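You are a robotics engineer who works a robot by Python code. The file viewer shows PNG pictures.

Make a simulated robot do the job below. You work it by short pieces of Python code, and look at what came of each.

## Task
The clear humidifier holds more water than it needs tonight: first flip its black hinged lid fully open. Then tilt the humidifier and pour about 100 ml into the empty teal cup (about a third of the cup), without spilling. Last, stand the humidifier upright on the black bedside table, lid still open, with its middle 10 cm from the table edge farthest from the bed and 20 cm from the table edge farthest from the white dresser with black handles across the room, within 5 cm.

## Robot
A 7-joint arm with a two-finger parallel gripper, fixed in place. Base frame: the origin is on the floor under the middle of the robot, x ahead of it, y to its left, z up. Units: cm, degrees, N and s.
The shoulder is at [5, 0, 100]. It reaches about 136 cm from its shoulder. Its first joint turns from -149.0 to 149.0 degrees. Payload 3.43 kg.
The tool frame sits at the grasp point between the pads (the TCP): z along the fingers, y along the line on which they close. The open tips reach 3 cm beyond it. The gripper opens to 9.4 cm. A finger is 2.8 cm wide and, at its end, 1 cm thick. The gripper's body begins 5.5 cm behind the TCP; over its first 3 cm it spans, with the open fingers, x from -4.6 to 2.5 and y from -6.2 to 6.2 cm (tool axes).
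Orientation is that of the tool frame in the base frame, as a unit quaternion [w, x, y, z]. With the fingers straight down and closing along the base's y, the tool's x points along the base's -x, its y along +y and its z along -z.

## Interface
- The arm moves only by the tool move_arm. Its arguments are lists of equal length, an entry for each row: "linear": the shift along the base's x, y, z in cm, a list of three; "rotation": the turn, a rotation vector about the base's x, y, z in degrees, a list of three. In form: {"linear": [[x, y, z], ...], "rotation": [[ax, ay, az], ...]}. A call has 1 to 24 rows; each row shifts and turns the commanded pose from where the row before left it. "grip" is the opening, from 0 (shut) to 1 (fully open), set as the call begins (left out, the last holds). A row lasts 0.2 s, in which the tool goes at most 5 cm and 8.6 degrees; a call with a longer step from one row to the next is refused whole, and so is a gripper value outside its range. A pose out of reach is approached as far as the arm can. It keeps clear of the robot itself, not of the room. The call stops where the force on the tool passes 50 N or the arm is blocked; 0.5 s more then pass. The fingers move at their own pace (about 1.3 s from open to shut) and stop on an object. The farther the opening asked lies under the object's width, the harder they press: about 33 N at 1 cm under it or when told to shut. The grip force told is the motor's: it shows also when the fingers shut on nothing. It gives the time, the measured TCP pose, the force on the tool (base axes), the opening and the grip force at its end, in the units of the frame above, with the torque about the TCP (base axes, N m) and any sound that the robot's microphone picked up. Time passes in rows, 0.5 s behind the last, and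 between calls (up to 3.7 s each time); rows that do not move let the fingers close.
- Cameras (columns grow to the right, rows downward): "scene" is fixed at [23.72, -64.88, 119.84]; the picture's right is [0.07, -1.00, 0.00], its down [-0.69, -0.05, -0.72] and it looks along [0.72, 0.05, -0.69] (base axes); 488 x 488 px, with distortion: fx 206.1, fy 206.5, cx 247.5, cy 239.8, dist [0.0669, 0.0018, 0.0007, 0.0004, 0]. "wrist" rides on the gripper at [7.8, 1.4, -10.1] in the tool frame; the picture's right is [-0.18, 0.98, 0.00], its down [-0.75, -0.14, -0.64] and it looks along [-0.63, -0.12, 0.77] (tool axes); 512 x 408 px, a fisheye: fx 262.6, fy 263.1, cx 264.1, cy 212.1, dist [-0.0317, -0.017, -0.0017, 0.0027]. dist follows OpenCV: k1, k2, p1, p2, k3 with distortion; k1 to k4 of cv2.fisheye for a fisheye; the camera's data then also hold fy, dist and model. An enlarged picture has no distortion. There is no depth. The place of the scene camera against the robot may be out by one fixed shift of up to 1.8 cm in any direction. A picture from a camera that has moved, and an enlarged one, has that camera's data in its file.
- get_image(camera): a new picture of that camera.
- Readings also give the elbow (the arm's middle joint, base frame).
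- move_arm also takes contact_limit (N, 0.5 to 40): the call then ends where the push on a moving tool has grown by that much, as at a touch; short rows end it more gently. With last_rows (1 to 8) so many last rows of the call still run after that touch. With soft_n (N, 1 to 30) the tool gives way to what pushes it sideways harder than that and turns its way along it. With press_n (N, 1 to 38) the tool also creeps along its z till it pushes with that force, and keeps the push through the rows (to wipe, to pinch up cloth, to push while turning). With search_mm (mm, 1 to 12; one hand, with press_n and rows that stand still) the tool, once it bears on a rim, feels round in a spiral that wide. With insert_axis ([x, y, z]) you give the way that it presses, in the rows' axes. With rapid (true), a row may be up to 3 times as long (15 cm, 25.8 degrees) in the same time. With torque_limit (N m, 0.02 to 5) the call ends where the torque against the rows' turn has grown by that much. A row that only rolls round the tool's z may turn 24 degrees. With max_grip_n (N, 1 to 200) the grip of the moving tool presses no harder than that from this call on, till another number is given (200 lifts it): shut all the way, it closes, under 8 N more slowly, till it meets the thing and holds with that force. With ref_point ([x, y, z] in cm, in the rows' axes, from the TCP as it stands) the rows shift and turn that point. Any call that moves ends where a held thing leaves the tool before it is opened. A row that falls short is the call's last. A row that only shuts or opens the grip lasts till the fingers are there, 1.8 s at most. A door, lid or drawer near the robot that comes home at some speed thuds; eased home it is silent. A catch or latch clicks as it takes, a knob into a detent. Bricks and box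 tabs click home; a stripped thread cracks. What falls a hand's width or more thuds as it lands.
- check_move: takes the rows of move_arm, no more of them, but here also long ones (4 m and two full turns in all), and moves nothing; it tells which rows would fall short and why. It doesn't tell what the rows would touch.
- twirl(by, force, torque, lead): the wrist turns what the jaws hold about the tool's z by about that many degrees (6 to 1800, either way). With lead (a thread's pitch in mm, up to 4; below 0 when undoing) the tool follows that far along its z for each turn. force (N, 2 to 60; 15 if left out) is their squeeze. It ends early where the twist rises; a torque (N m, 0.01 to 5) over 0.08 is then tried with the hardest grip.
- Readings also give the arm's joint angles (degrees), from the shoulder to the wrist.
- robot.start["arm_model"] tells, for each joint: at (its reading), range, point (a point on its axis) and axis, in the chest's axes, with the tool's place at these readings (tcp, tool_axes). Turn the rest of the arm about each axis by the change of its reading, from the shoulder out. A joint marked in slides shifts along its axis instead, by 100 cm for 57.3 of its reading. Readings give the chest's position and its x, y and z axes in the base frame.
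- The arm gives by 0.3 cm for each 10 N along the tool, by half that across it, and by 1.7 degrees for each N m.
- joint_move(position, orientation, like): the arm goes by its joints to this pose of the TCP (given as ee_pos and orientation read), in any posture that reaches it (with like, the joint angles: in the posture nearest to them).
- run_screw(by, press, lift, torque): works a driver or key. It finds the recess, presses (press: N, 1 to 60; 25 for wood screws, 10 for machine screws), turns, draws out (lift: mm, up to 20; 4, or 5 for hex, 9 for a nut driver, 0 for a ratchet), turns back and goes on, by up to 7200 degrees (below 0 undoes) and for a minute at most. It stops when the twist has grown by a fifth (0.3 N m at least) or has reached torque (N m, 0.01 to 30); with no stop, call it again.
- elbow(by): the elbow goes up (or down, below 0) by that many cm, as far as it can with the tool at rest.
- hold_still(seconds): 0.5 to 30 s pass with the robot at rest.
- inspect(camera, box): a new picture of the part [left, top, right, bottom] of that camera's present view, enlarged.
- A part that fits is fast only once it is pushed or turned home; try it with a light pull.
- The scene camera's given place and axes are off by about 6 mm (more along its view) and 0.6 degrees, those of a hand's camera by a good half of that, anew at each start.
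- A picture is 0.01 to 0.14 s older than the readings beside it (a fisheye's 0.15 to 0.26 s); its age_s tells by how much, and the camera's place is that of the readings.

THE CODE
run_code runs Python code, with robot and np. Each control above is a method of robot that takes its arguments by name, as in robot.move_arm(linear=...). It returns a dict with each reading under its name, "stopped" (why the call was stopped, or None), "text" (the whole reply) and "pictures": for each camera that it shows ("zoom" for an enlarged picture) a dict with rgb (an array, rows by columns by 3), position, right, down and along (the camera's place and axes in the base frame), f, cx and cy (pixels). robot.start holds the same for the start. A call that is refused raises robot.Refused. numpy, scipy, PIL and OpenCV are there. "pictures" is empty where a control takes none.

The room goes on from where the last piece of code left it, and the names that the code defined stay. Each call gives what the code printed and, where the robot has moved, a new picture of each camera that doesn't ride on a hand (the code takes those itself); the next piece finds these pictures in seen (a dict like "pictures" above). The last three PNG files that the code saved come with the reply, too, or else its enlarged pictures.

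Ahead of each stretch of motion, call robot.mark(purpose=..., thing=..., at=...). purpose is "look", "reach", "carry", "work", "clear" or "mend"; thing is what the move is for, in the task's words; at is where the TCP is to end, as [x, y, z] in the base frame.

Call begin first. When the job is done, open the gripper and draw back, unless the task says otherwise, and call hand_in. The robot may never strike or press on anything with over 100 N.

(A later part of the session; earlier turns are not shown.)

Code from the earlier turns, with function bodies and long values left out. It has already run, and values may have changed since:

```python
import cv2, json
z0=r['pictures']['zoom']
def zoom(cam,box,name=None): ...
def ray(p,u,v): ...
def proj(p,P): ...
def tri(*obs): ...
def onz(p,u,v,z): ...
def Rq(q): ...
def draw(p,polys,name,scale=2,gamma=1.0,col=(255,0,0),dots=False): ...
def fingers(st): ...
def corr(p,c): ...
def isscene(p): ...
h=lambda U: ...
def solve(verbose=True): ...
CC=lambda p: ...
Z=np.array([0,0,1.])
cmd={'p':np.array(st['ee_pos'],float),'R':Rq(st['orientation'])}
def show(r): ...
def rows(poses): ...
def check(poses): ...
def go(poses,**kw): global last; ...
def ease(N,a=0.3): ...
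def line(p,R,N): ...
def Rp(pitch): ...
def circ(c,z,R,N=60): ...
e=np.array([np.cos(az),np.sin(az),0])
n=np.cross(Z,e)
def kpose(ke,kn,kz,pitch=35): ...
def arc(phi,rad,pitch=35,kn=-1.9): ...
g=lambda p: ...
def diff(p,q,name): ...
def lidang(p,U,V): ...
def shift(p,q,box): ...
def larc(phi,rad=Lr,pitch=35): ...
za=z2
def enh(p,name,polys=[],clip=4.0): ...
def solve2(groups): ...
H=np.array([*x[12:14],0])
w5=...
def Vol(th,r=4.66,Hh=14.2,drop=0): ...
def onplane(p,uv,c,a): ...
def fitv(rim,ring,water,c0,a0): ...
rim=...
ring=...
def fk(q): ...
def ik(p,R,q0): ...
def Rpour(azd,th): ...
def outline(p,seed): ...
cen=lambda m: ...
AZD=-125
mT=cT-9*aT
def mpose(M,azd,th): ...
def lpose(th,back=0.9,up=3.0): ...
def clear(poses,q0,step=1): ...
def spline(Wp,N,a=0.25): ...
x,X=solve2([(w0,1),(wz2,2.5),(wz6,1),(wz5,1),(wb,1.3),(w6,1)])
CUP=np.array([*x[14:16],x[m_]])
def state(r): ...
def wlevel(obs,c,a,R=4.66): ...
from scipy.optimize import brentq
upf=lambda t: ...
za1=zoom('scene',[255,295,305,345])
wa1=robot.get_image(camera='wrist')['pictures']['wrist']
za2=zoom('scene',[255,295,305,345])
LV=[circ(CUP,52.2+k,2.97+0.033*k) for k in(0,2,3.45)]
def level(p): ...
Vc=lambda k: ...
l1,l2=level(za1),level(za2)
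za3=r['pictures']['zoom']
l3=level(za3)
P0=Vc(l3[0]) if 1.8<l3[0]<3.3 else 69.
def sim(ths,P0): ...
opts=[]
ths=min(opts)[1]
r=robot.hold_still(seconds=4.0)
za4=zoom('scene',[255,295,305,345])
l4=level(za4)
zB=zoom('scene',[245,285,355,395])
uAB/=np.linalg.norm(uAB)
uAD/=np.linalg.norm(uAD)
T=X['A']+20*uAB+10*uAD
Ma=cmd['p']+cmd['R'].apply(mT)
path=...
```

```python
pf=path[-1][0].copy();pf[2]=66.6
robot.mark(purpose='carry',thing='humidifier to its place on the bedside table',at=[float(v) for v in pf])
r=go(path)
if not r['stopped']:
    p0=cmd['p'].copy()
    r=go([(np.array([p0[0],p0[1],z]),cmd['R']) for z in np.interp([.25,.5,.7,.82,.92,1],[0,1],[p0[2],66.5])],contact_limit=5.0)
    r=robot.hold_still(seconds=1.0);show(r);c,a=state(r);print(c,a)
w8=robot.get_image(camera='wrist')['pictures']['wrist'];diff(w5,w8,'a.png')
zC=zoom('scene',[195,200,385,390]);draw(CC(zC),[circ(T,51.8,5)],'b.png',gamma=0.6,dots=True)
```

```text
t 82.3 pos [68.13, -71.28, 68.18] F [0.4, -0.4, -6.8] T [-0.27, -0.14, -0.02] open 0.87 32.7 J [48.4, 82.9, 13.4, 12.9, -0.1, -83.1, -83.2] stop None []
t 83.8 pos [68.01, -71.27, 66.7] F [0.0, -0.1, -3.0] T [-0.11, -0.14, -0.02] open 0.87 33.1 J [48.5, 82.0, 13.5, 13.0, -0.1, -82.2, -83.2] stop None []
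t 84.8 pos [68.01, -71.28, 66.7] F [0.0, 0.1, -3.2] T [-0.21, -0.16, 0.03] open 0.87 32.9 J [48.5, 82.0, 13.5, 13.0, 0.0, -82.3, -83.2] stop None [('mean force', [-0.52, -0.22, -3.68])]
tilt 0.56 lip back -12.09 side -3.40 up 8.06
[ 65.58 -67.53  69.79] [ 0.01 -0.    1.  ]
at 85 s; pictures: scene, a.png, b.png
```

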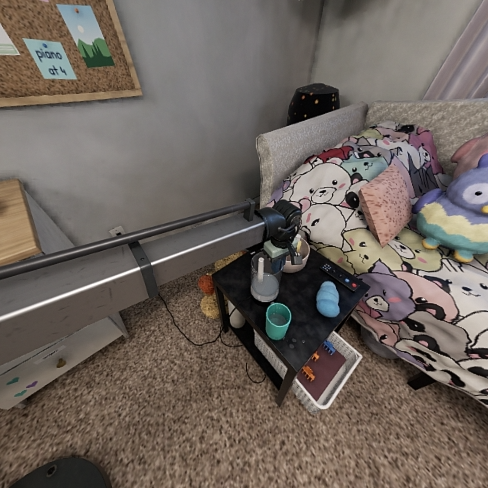

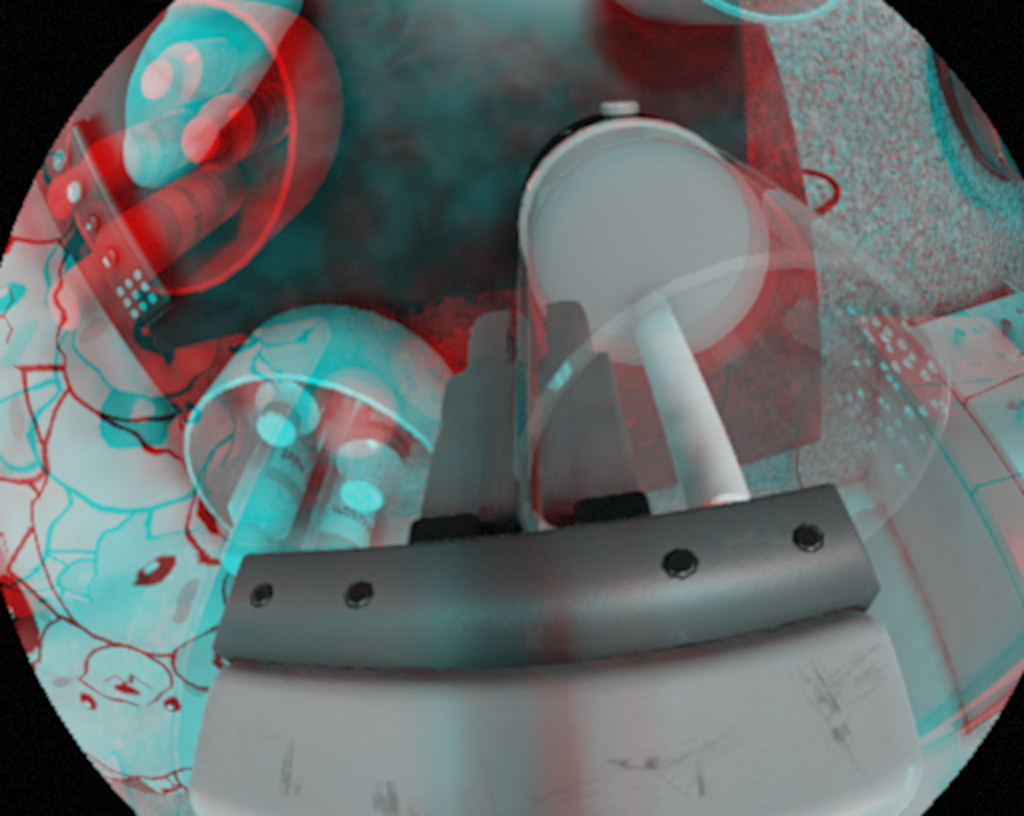

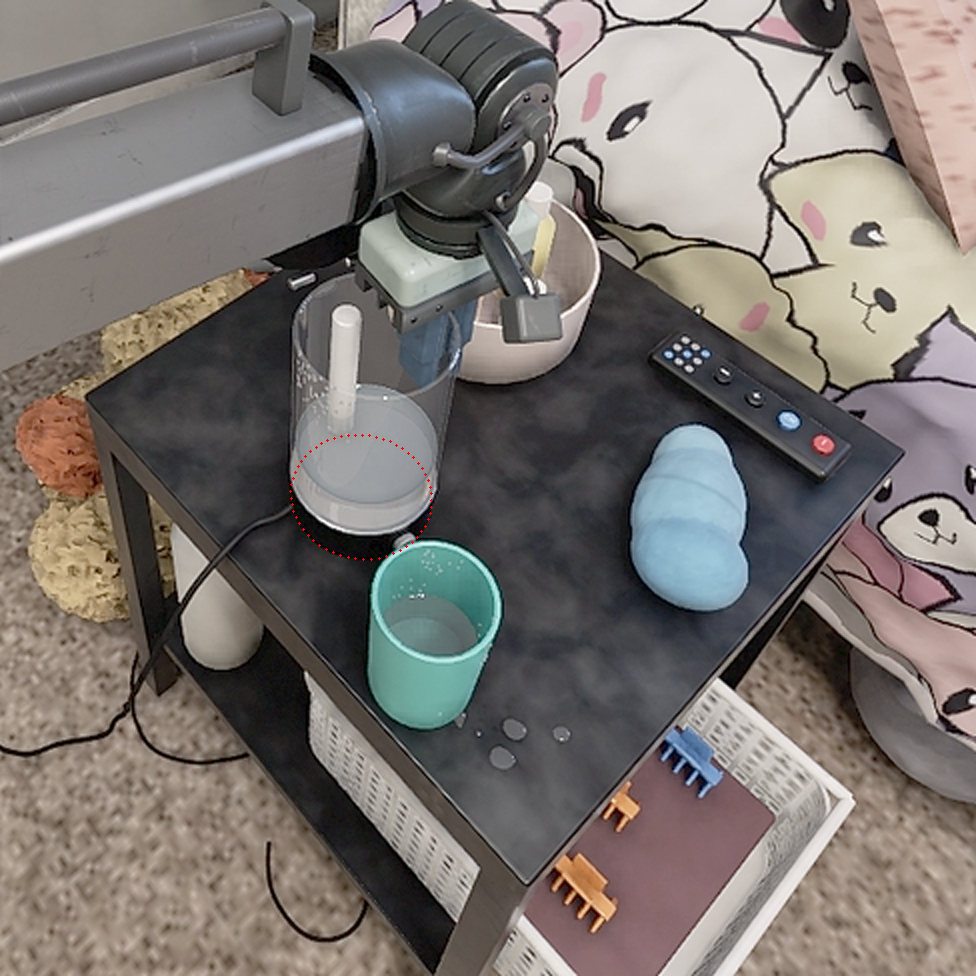

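```python
r=robot.get_image(camera='wrist')
wz11=zoom('wrist',[245,35,415,205])
enh(wz11,'a.png',[circ(c-11.07*a,c[2]-11.07,4.65)],2.0)
zD=zoom('scene',[235,245,295,305]);enh(zD,'b.png',[circ(c-11.07*a,c[2]-11.07,4.65)],2.0)
za5=zoom('scene',[255,295,305,345]);enh(za5,'c.png',LV,2.0);print(level(za5))
```

```text
(np.float64(3.940000000000003), 0.2482120841741562)
at 85 s; pictures: a.png, b.png, c.png
```

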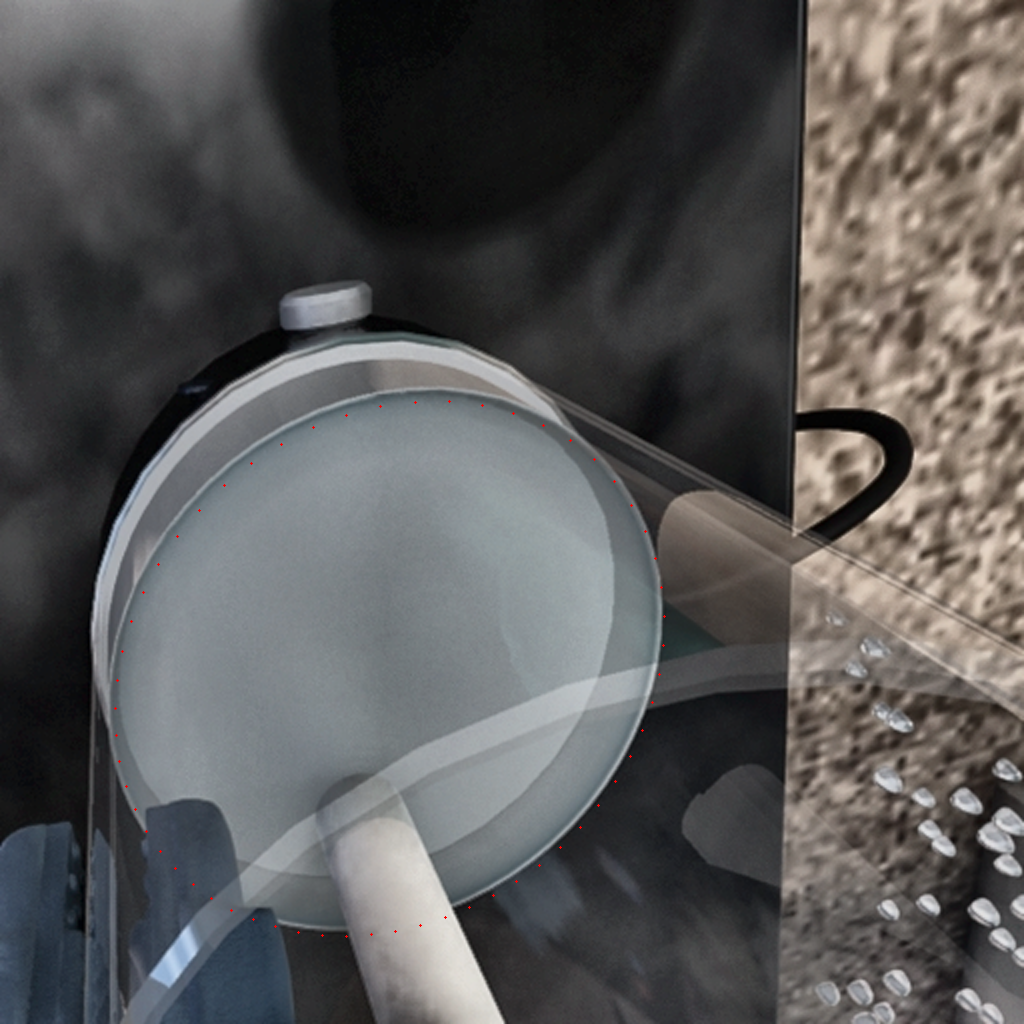

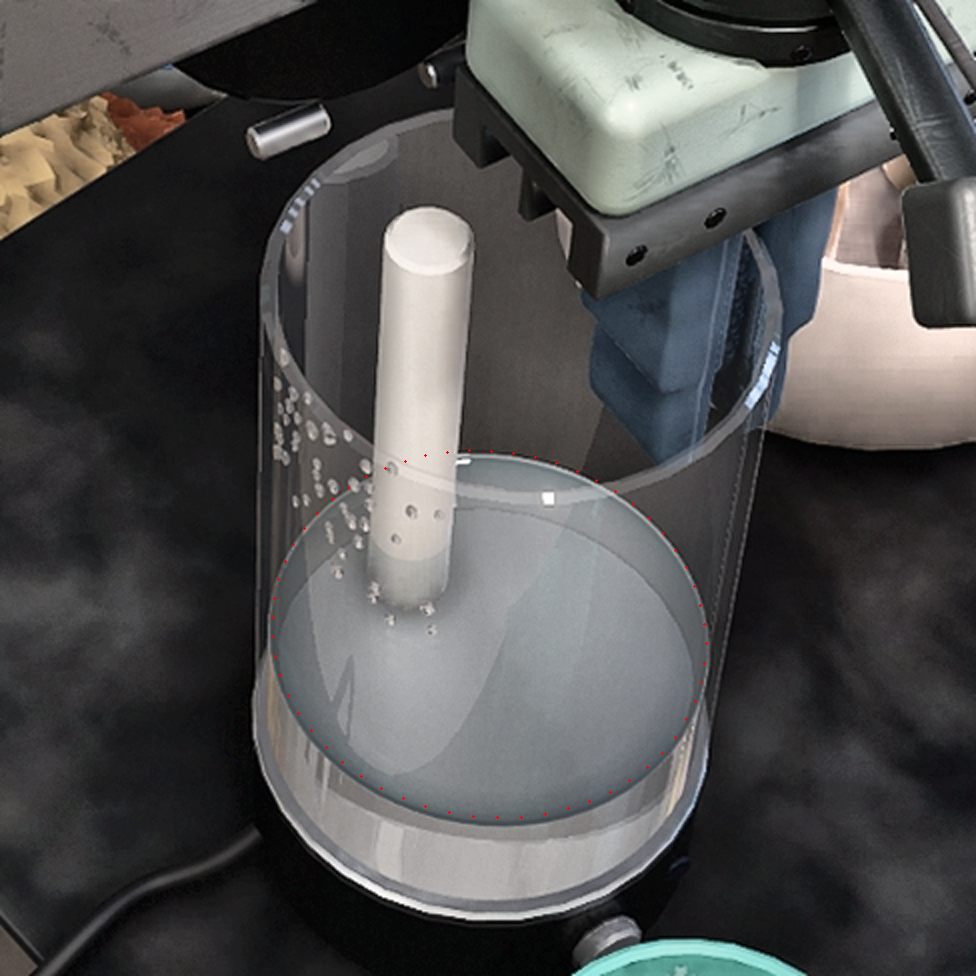

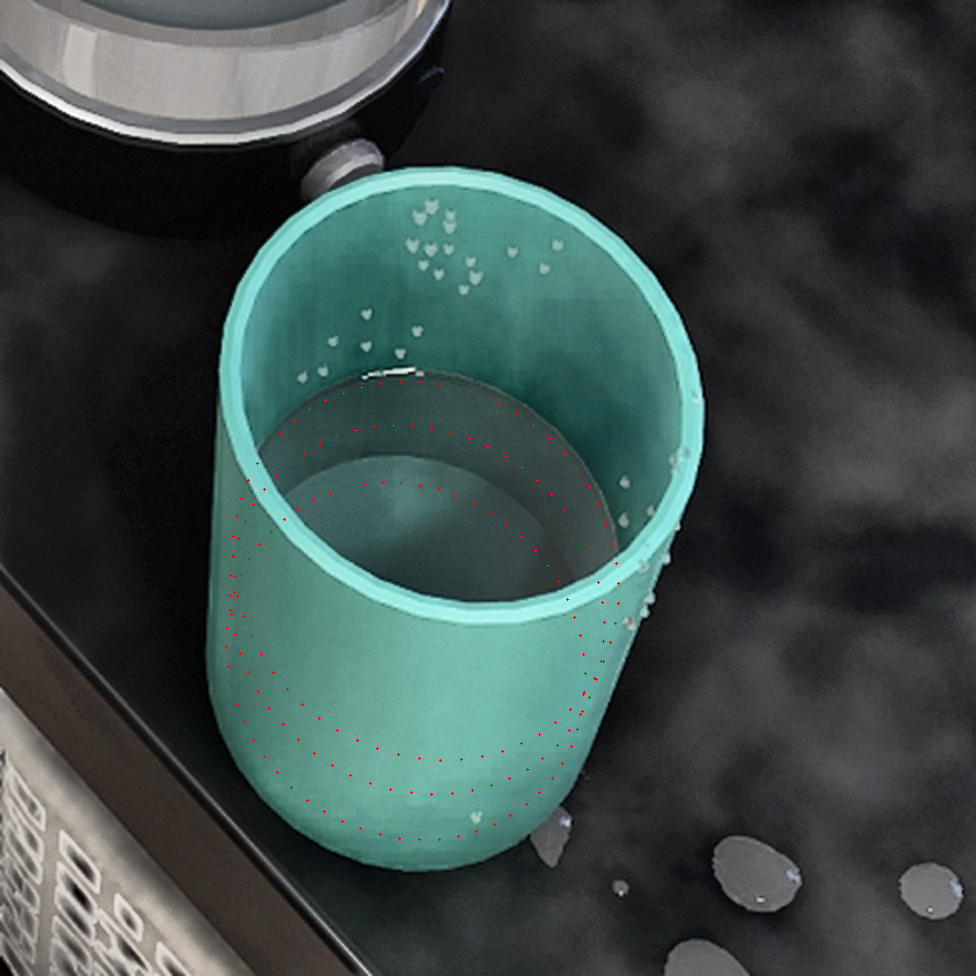

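```python
rim2=[(wz11,rim[0][1]),(zD,[(262,300),(290,205),(400,120),(310,415),(420,487),(550,504),(660,477),(750,412),(783,330)])]
ring2=[(wz11,ring[0][1]),(zD,[(256,750),(300,840),(380,900),(480,921),(580,905),(660,850),(705,770)])]
water2=[(wz11,[(430,388),(300,417),(200,485),(130,590),(110,700),(320,930),(500,885),(590,808),(650,700),(662,610),(640,510),(570,428)]),(zD,[(490,452),(272,620),(320,745),(500,826),(630,790),(709,640),(650,520)])]
c2,a2,zw2=fitv(rim2,ring2,water2,c,Z);print(c2,a2,'depth',c2[2]-zw2,'poured',np.pi*4.66**2*(c2[2]-zw2-9.60))
ks=[]
for uv in[(400,368),(320,390),(275,425),(480,381),(550,423),(600,490)]:
    ks.append(brentq(lambda k:np.linalg.norm(onz(CC(za5),*h(uv),52.2+k)[:2]-CUP[:2])-(2.99+.033*k),0,6))
print(np.array(ks),Vc(np.mean(ks)))
p0=cmd['p']-0.12*Z;xe=cmd['R'].apply([1,0,0]);yb=cmd['R'].apply([0,1,0]);pend=p0+24*Z+9*yb+1.5*xe
robot.mark(purpose='clear',thing='humidifier',at=[float(v) for v in pend])
r=go([(p0,cmd['R'])]*3,grip=0.36)
assert r['opening']>2.5
r=go([(p0+24*s*Z+(9*yb+1.5*xe)*max(0,(s-0.35)/0.65)**2,cmd['R']) for s in ease(12)])
zC=zoom('scene',[195,200,385,390]);draw(CC(zC),[circ(T,51.8,5)],'b.png',gamma=0.6,dots=True);diff(z0,zC,'a.png')
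w9=robot.get_image(camera='wrist')['pictures']['wrist'];draw(w9,[],'c.png',gamma=0.7)
```

```text
rms 0.06314006197563424
[ 65.44 -67.54  69.84] [0. 0. 1.] depth 11.182640024738326 poured 107.97018632768349
[3.88 3.87 3.88 3.87 3.85 3.77] 112.82641607916388
t 85.6 pos [68.13, -71.1, 66.3] F [0.2, -0.4, -0.3] T [0.0, -0.01, 0.02] open 3.39 0.1 J [48.5, 81.9, 13.5, 13.0, 0.0, -82.1, -83.3] stop None [('mean force', [0.0, -0.18, 1.0])]
t 88.4 pos [61.73, -64.68, 90.27] F [-0.2, 0.1, 0.5] T [-0.01, 0.04, 0.0] open 3.4 0.0 J [48.7, 96.8, 10.8, 10.3, 0.0, -97.1, -83.5] stop None []
at 88 s; pictures: scene, b.png, a.png, c.png
```

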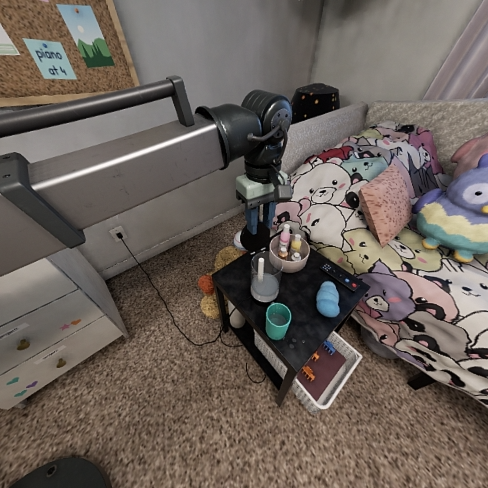

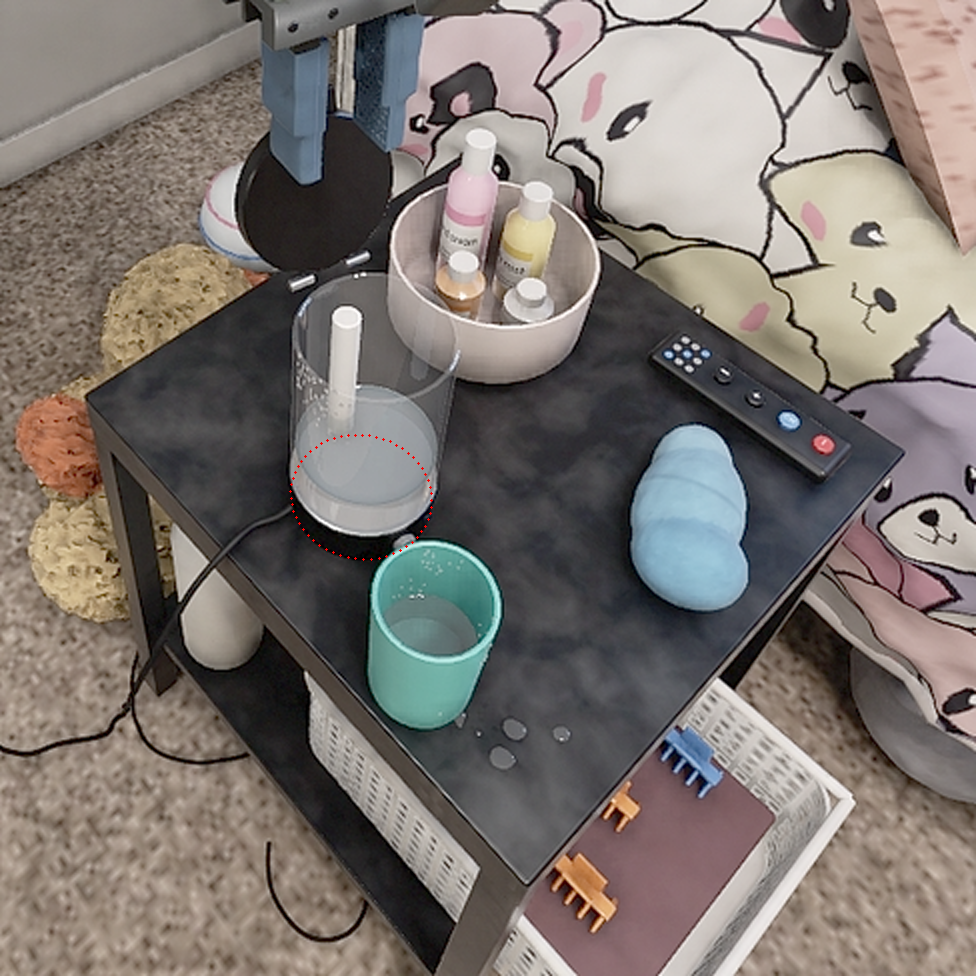

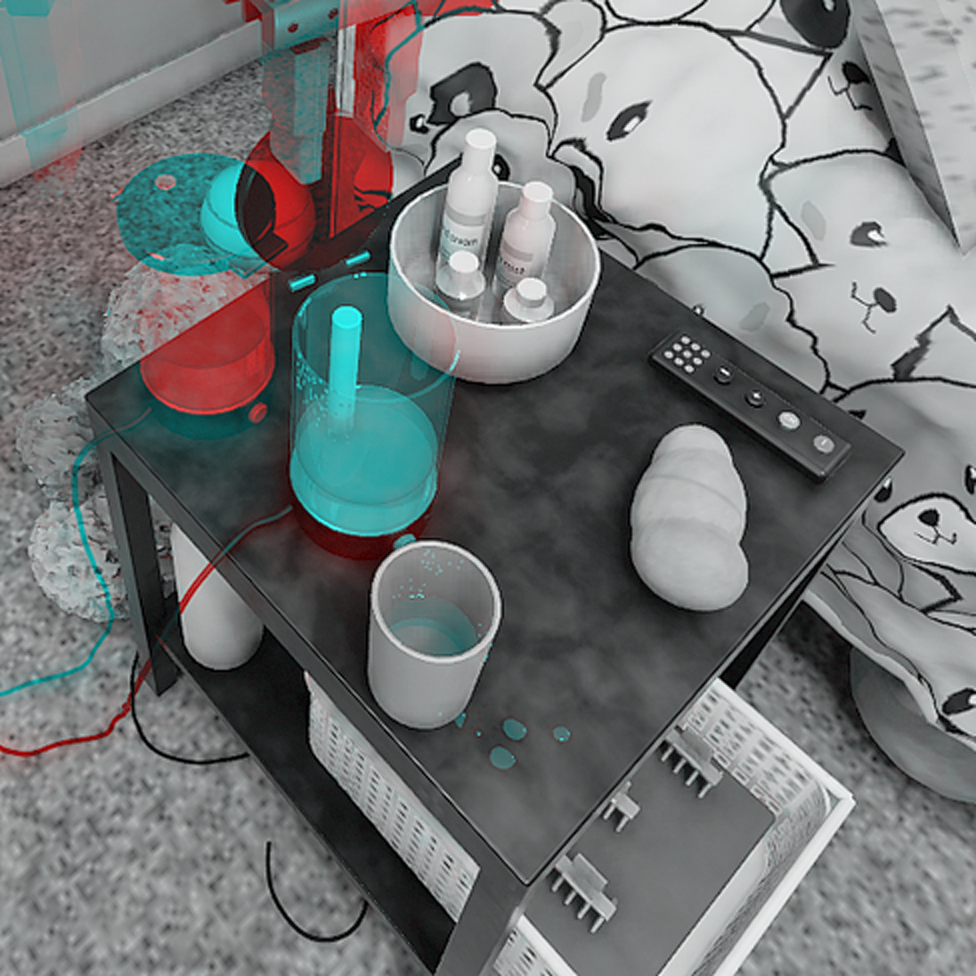

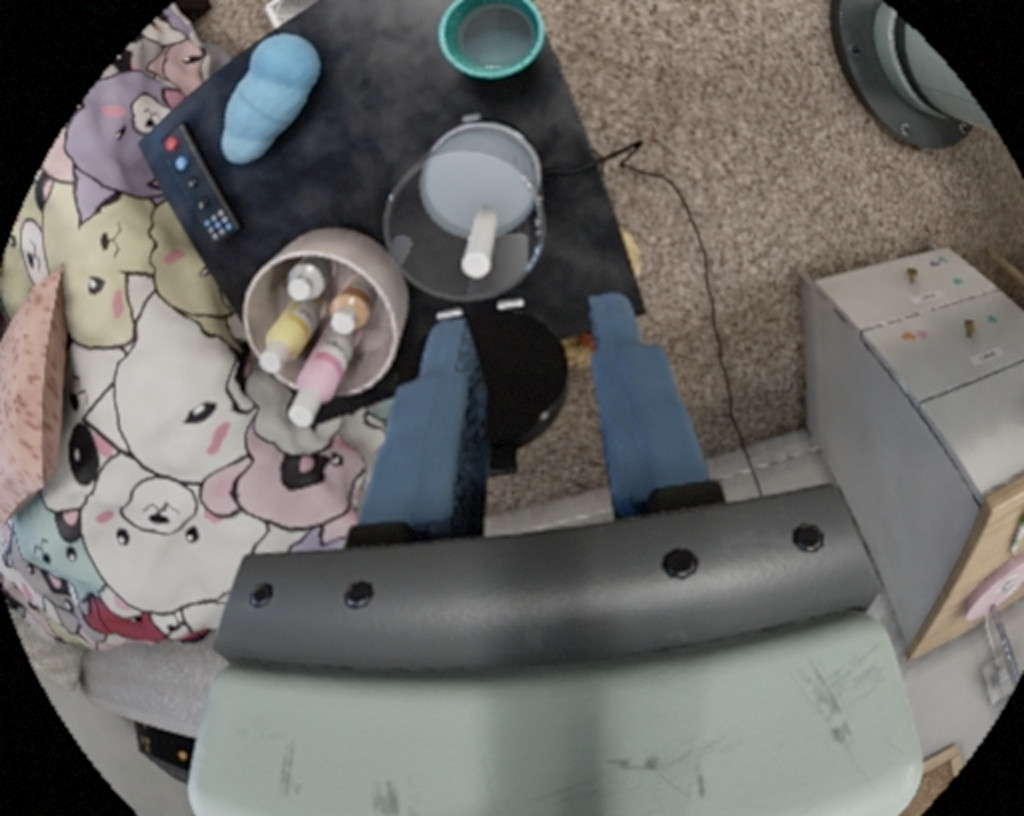

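```python
e2=np.array([np.cos(np.radians(-145)),np.sin(np.radians(-145)),0]);n2=np.cross(Z,e2);H2=np.array([c2[0],c2[1],0])
def lidc(Hc,e_,n_,phi):
    f=np.radians(phi);u=e_*np.cos(f)+Z*np.sin(f);w=-e_*np.sin(f)+Z*np.cos(f);hz=Hc-5.45*e_+70.14*Z
    return np.array([hz+u*(5.45+5.1*np.cos(t))+n_*5.1*np.sin(t)-0.2*w for t in np.linspace(0,2*np.pi,60)])
zE=zoom('scene',[222,205,292,275]);enh(zE,'a.png',[lidc(H2,e2,n2,110),circ(H2,69.7,4.95)],2.0)
enh(za,'b.png',[lidc(H,e,n,110)],2.0)
print('from far-from-bed edge',(c2-X['A'])@uAD,'from far-from-dresser edge',(c2-X['A'])@uAB)
```

```text
from far-from-bed edge 9.9182748500048 from far-from-dresser edge 20.16383014891725
at 88 s; pictures: a.png, b.png
```

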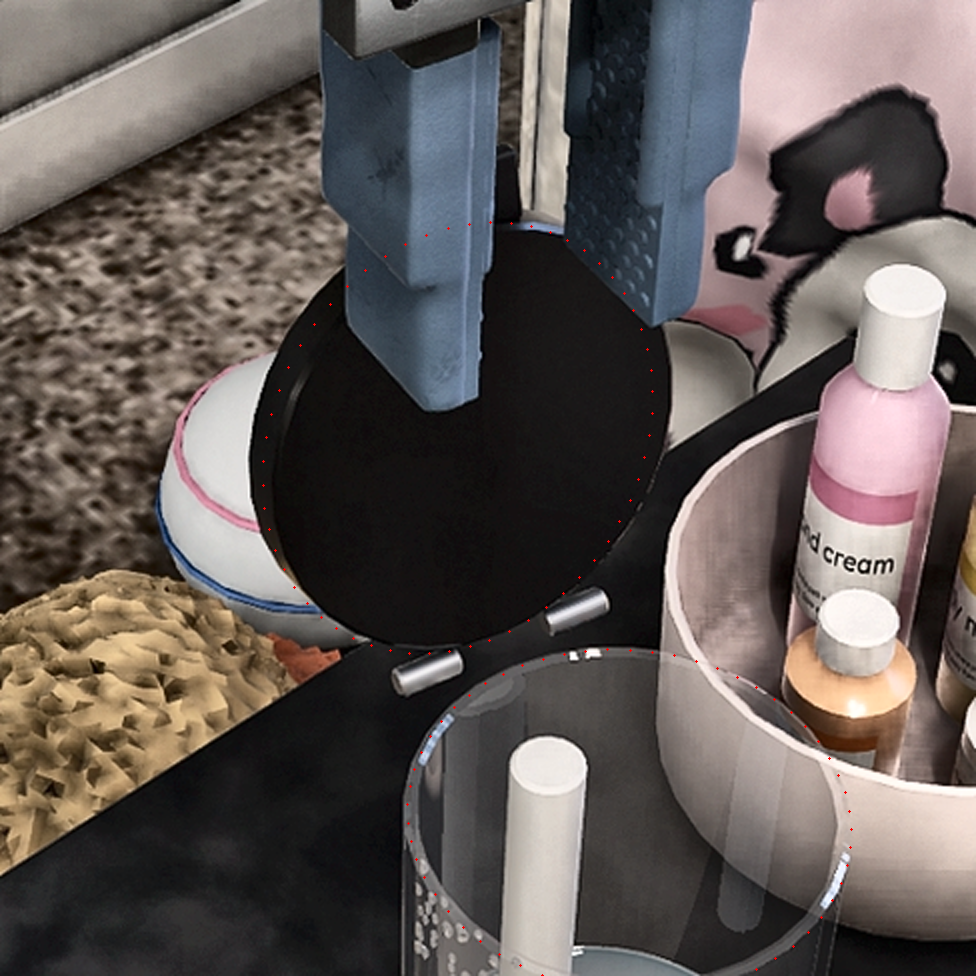

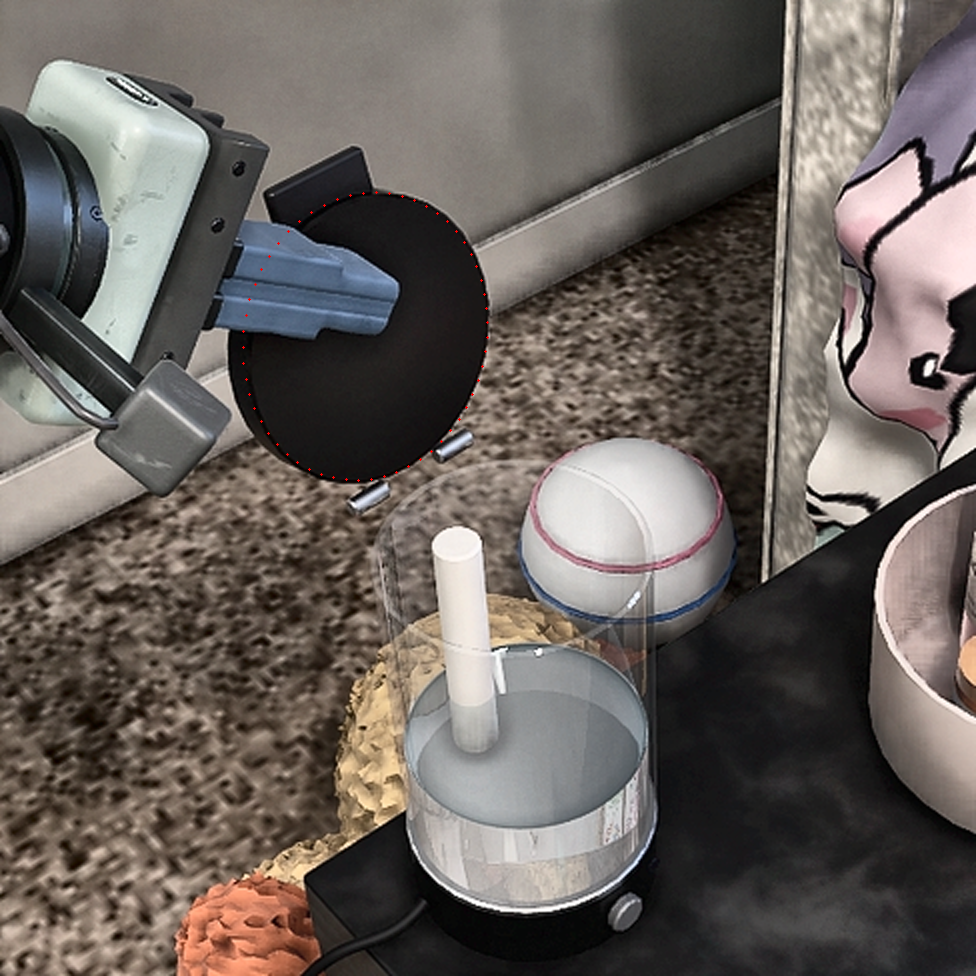

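Request:
hand_in()

```text
Handed in.
```

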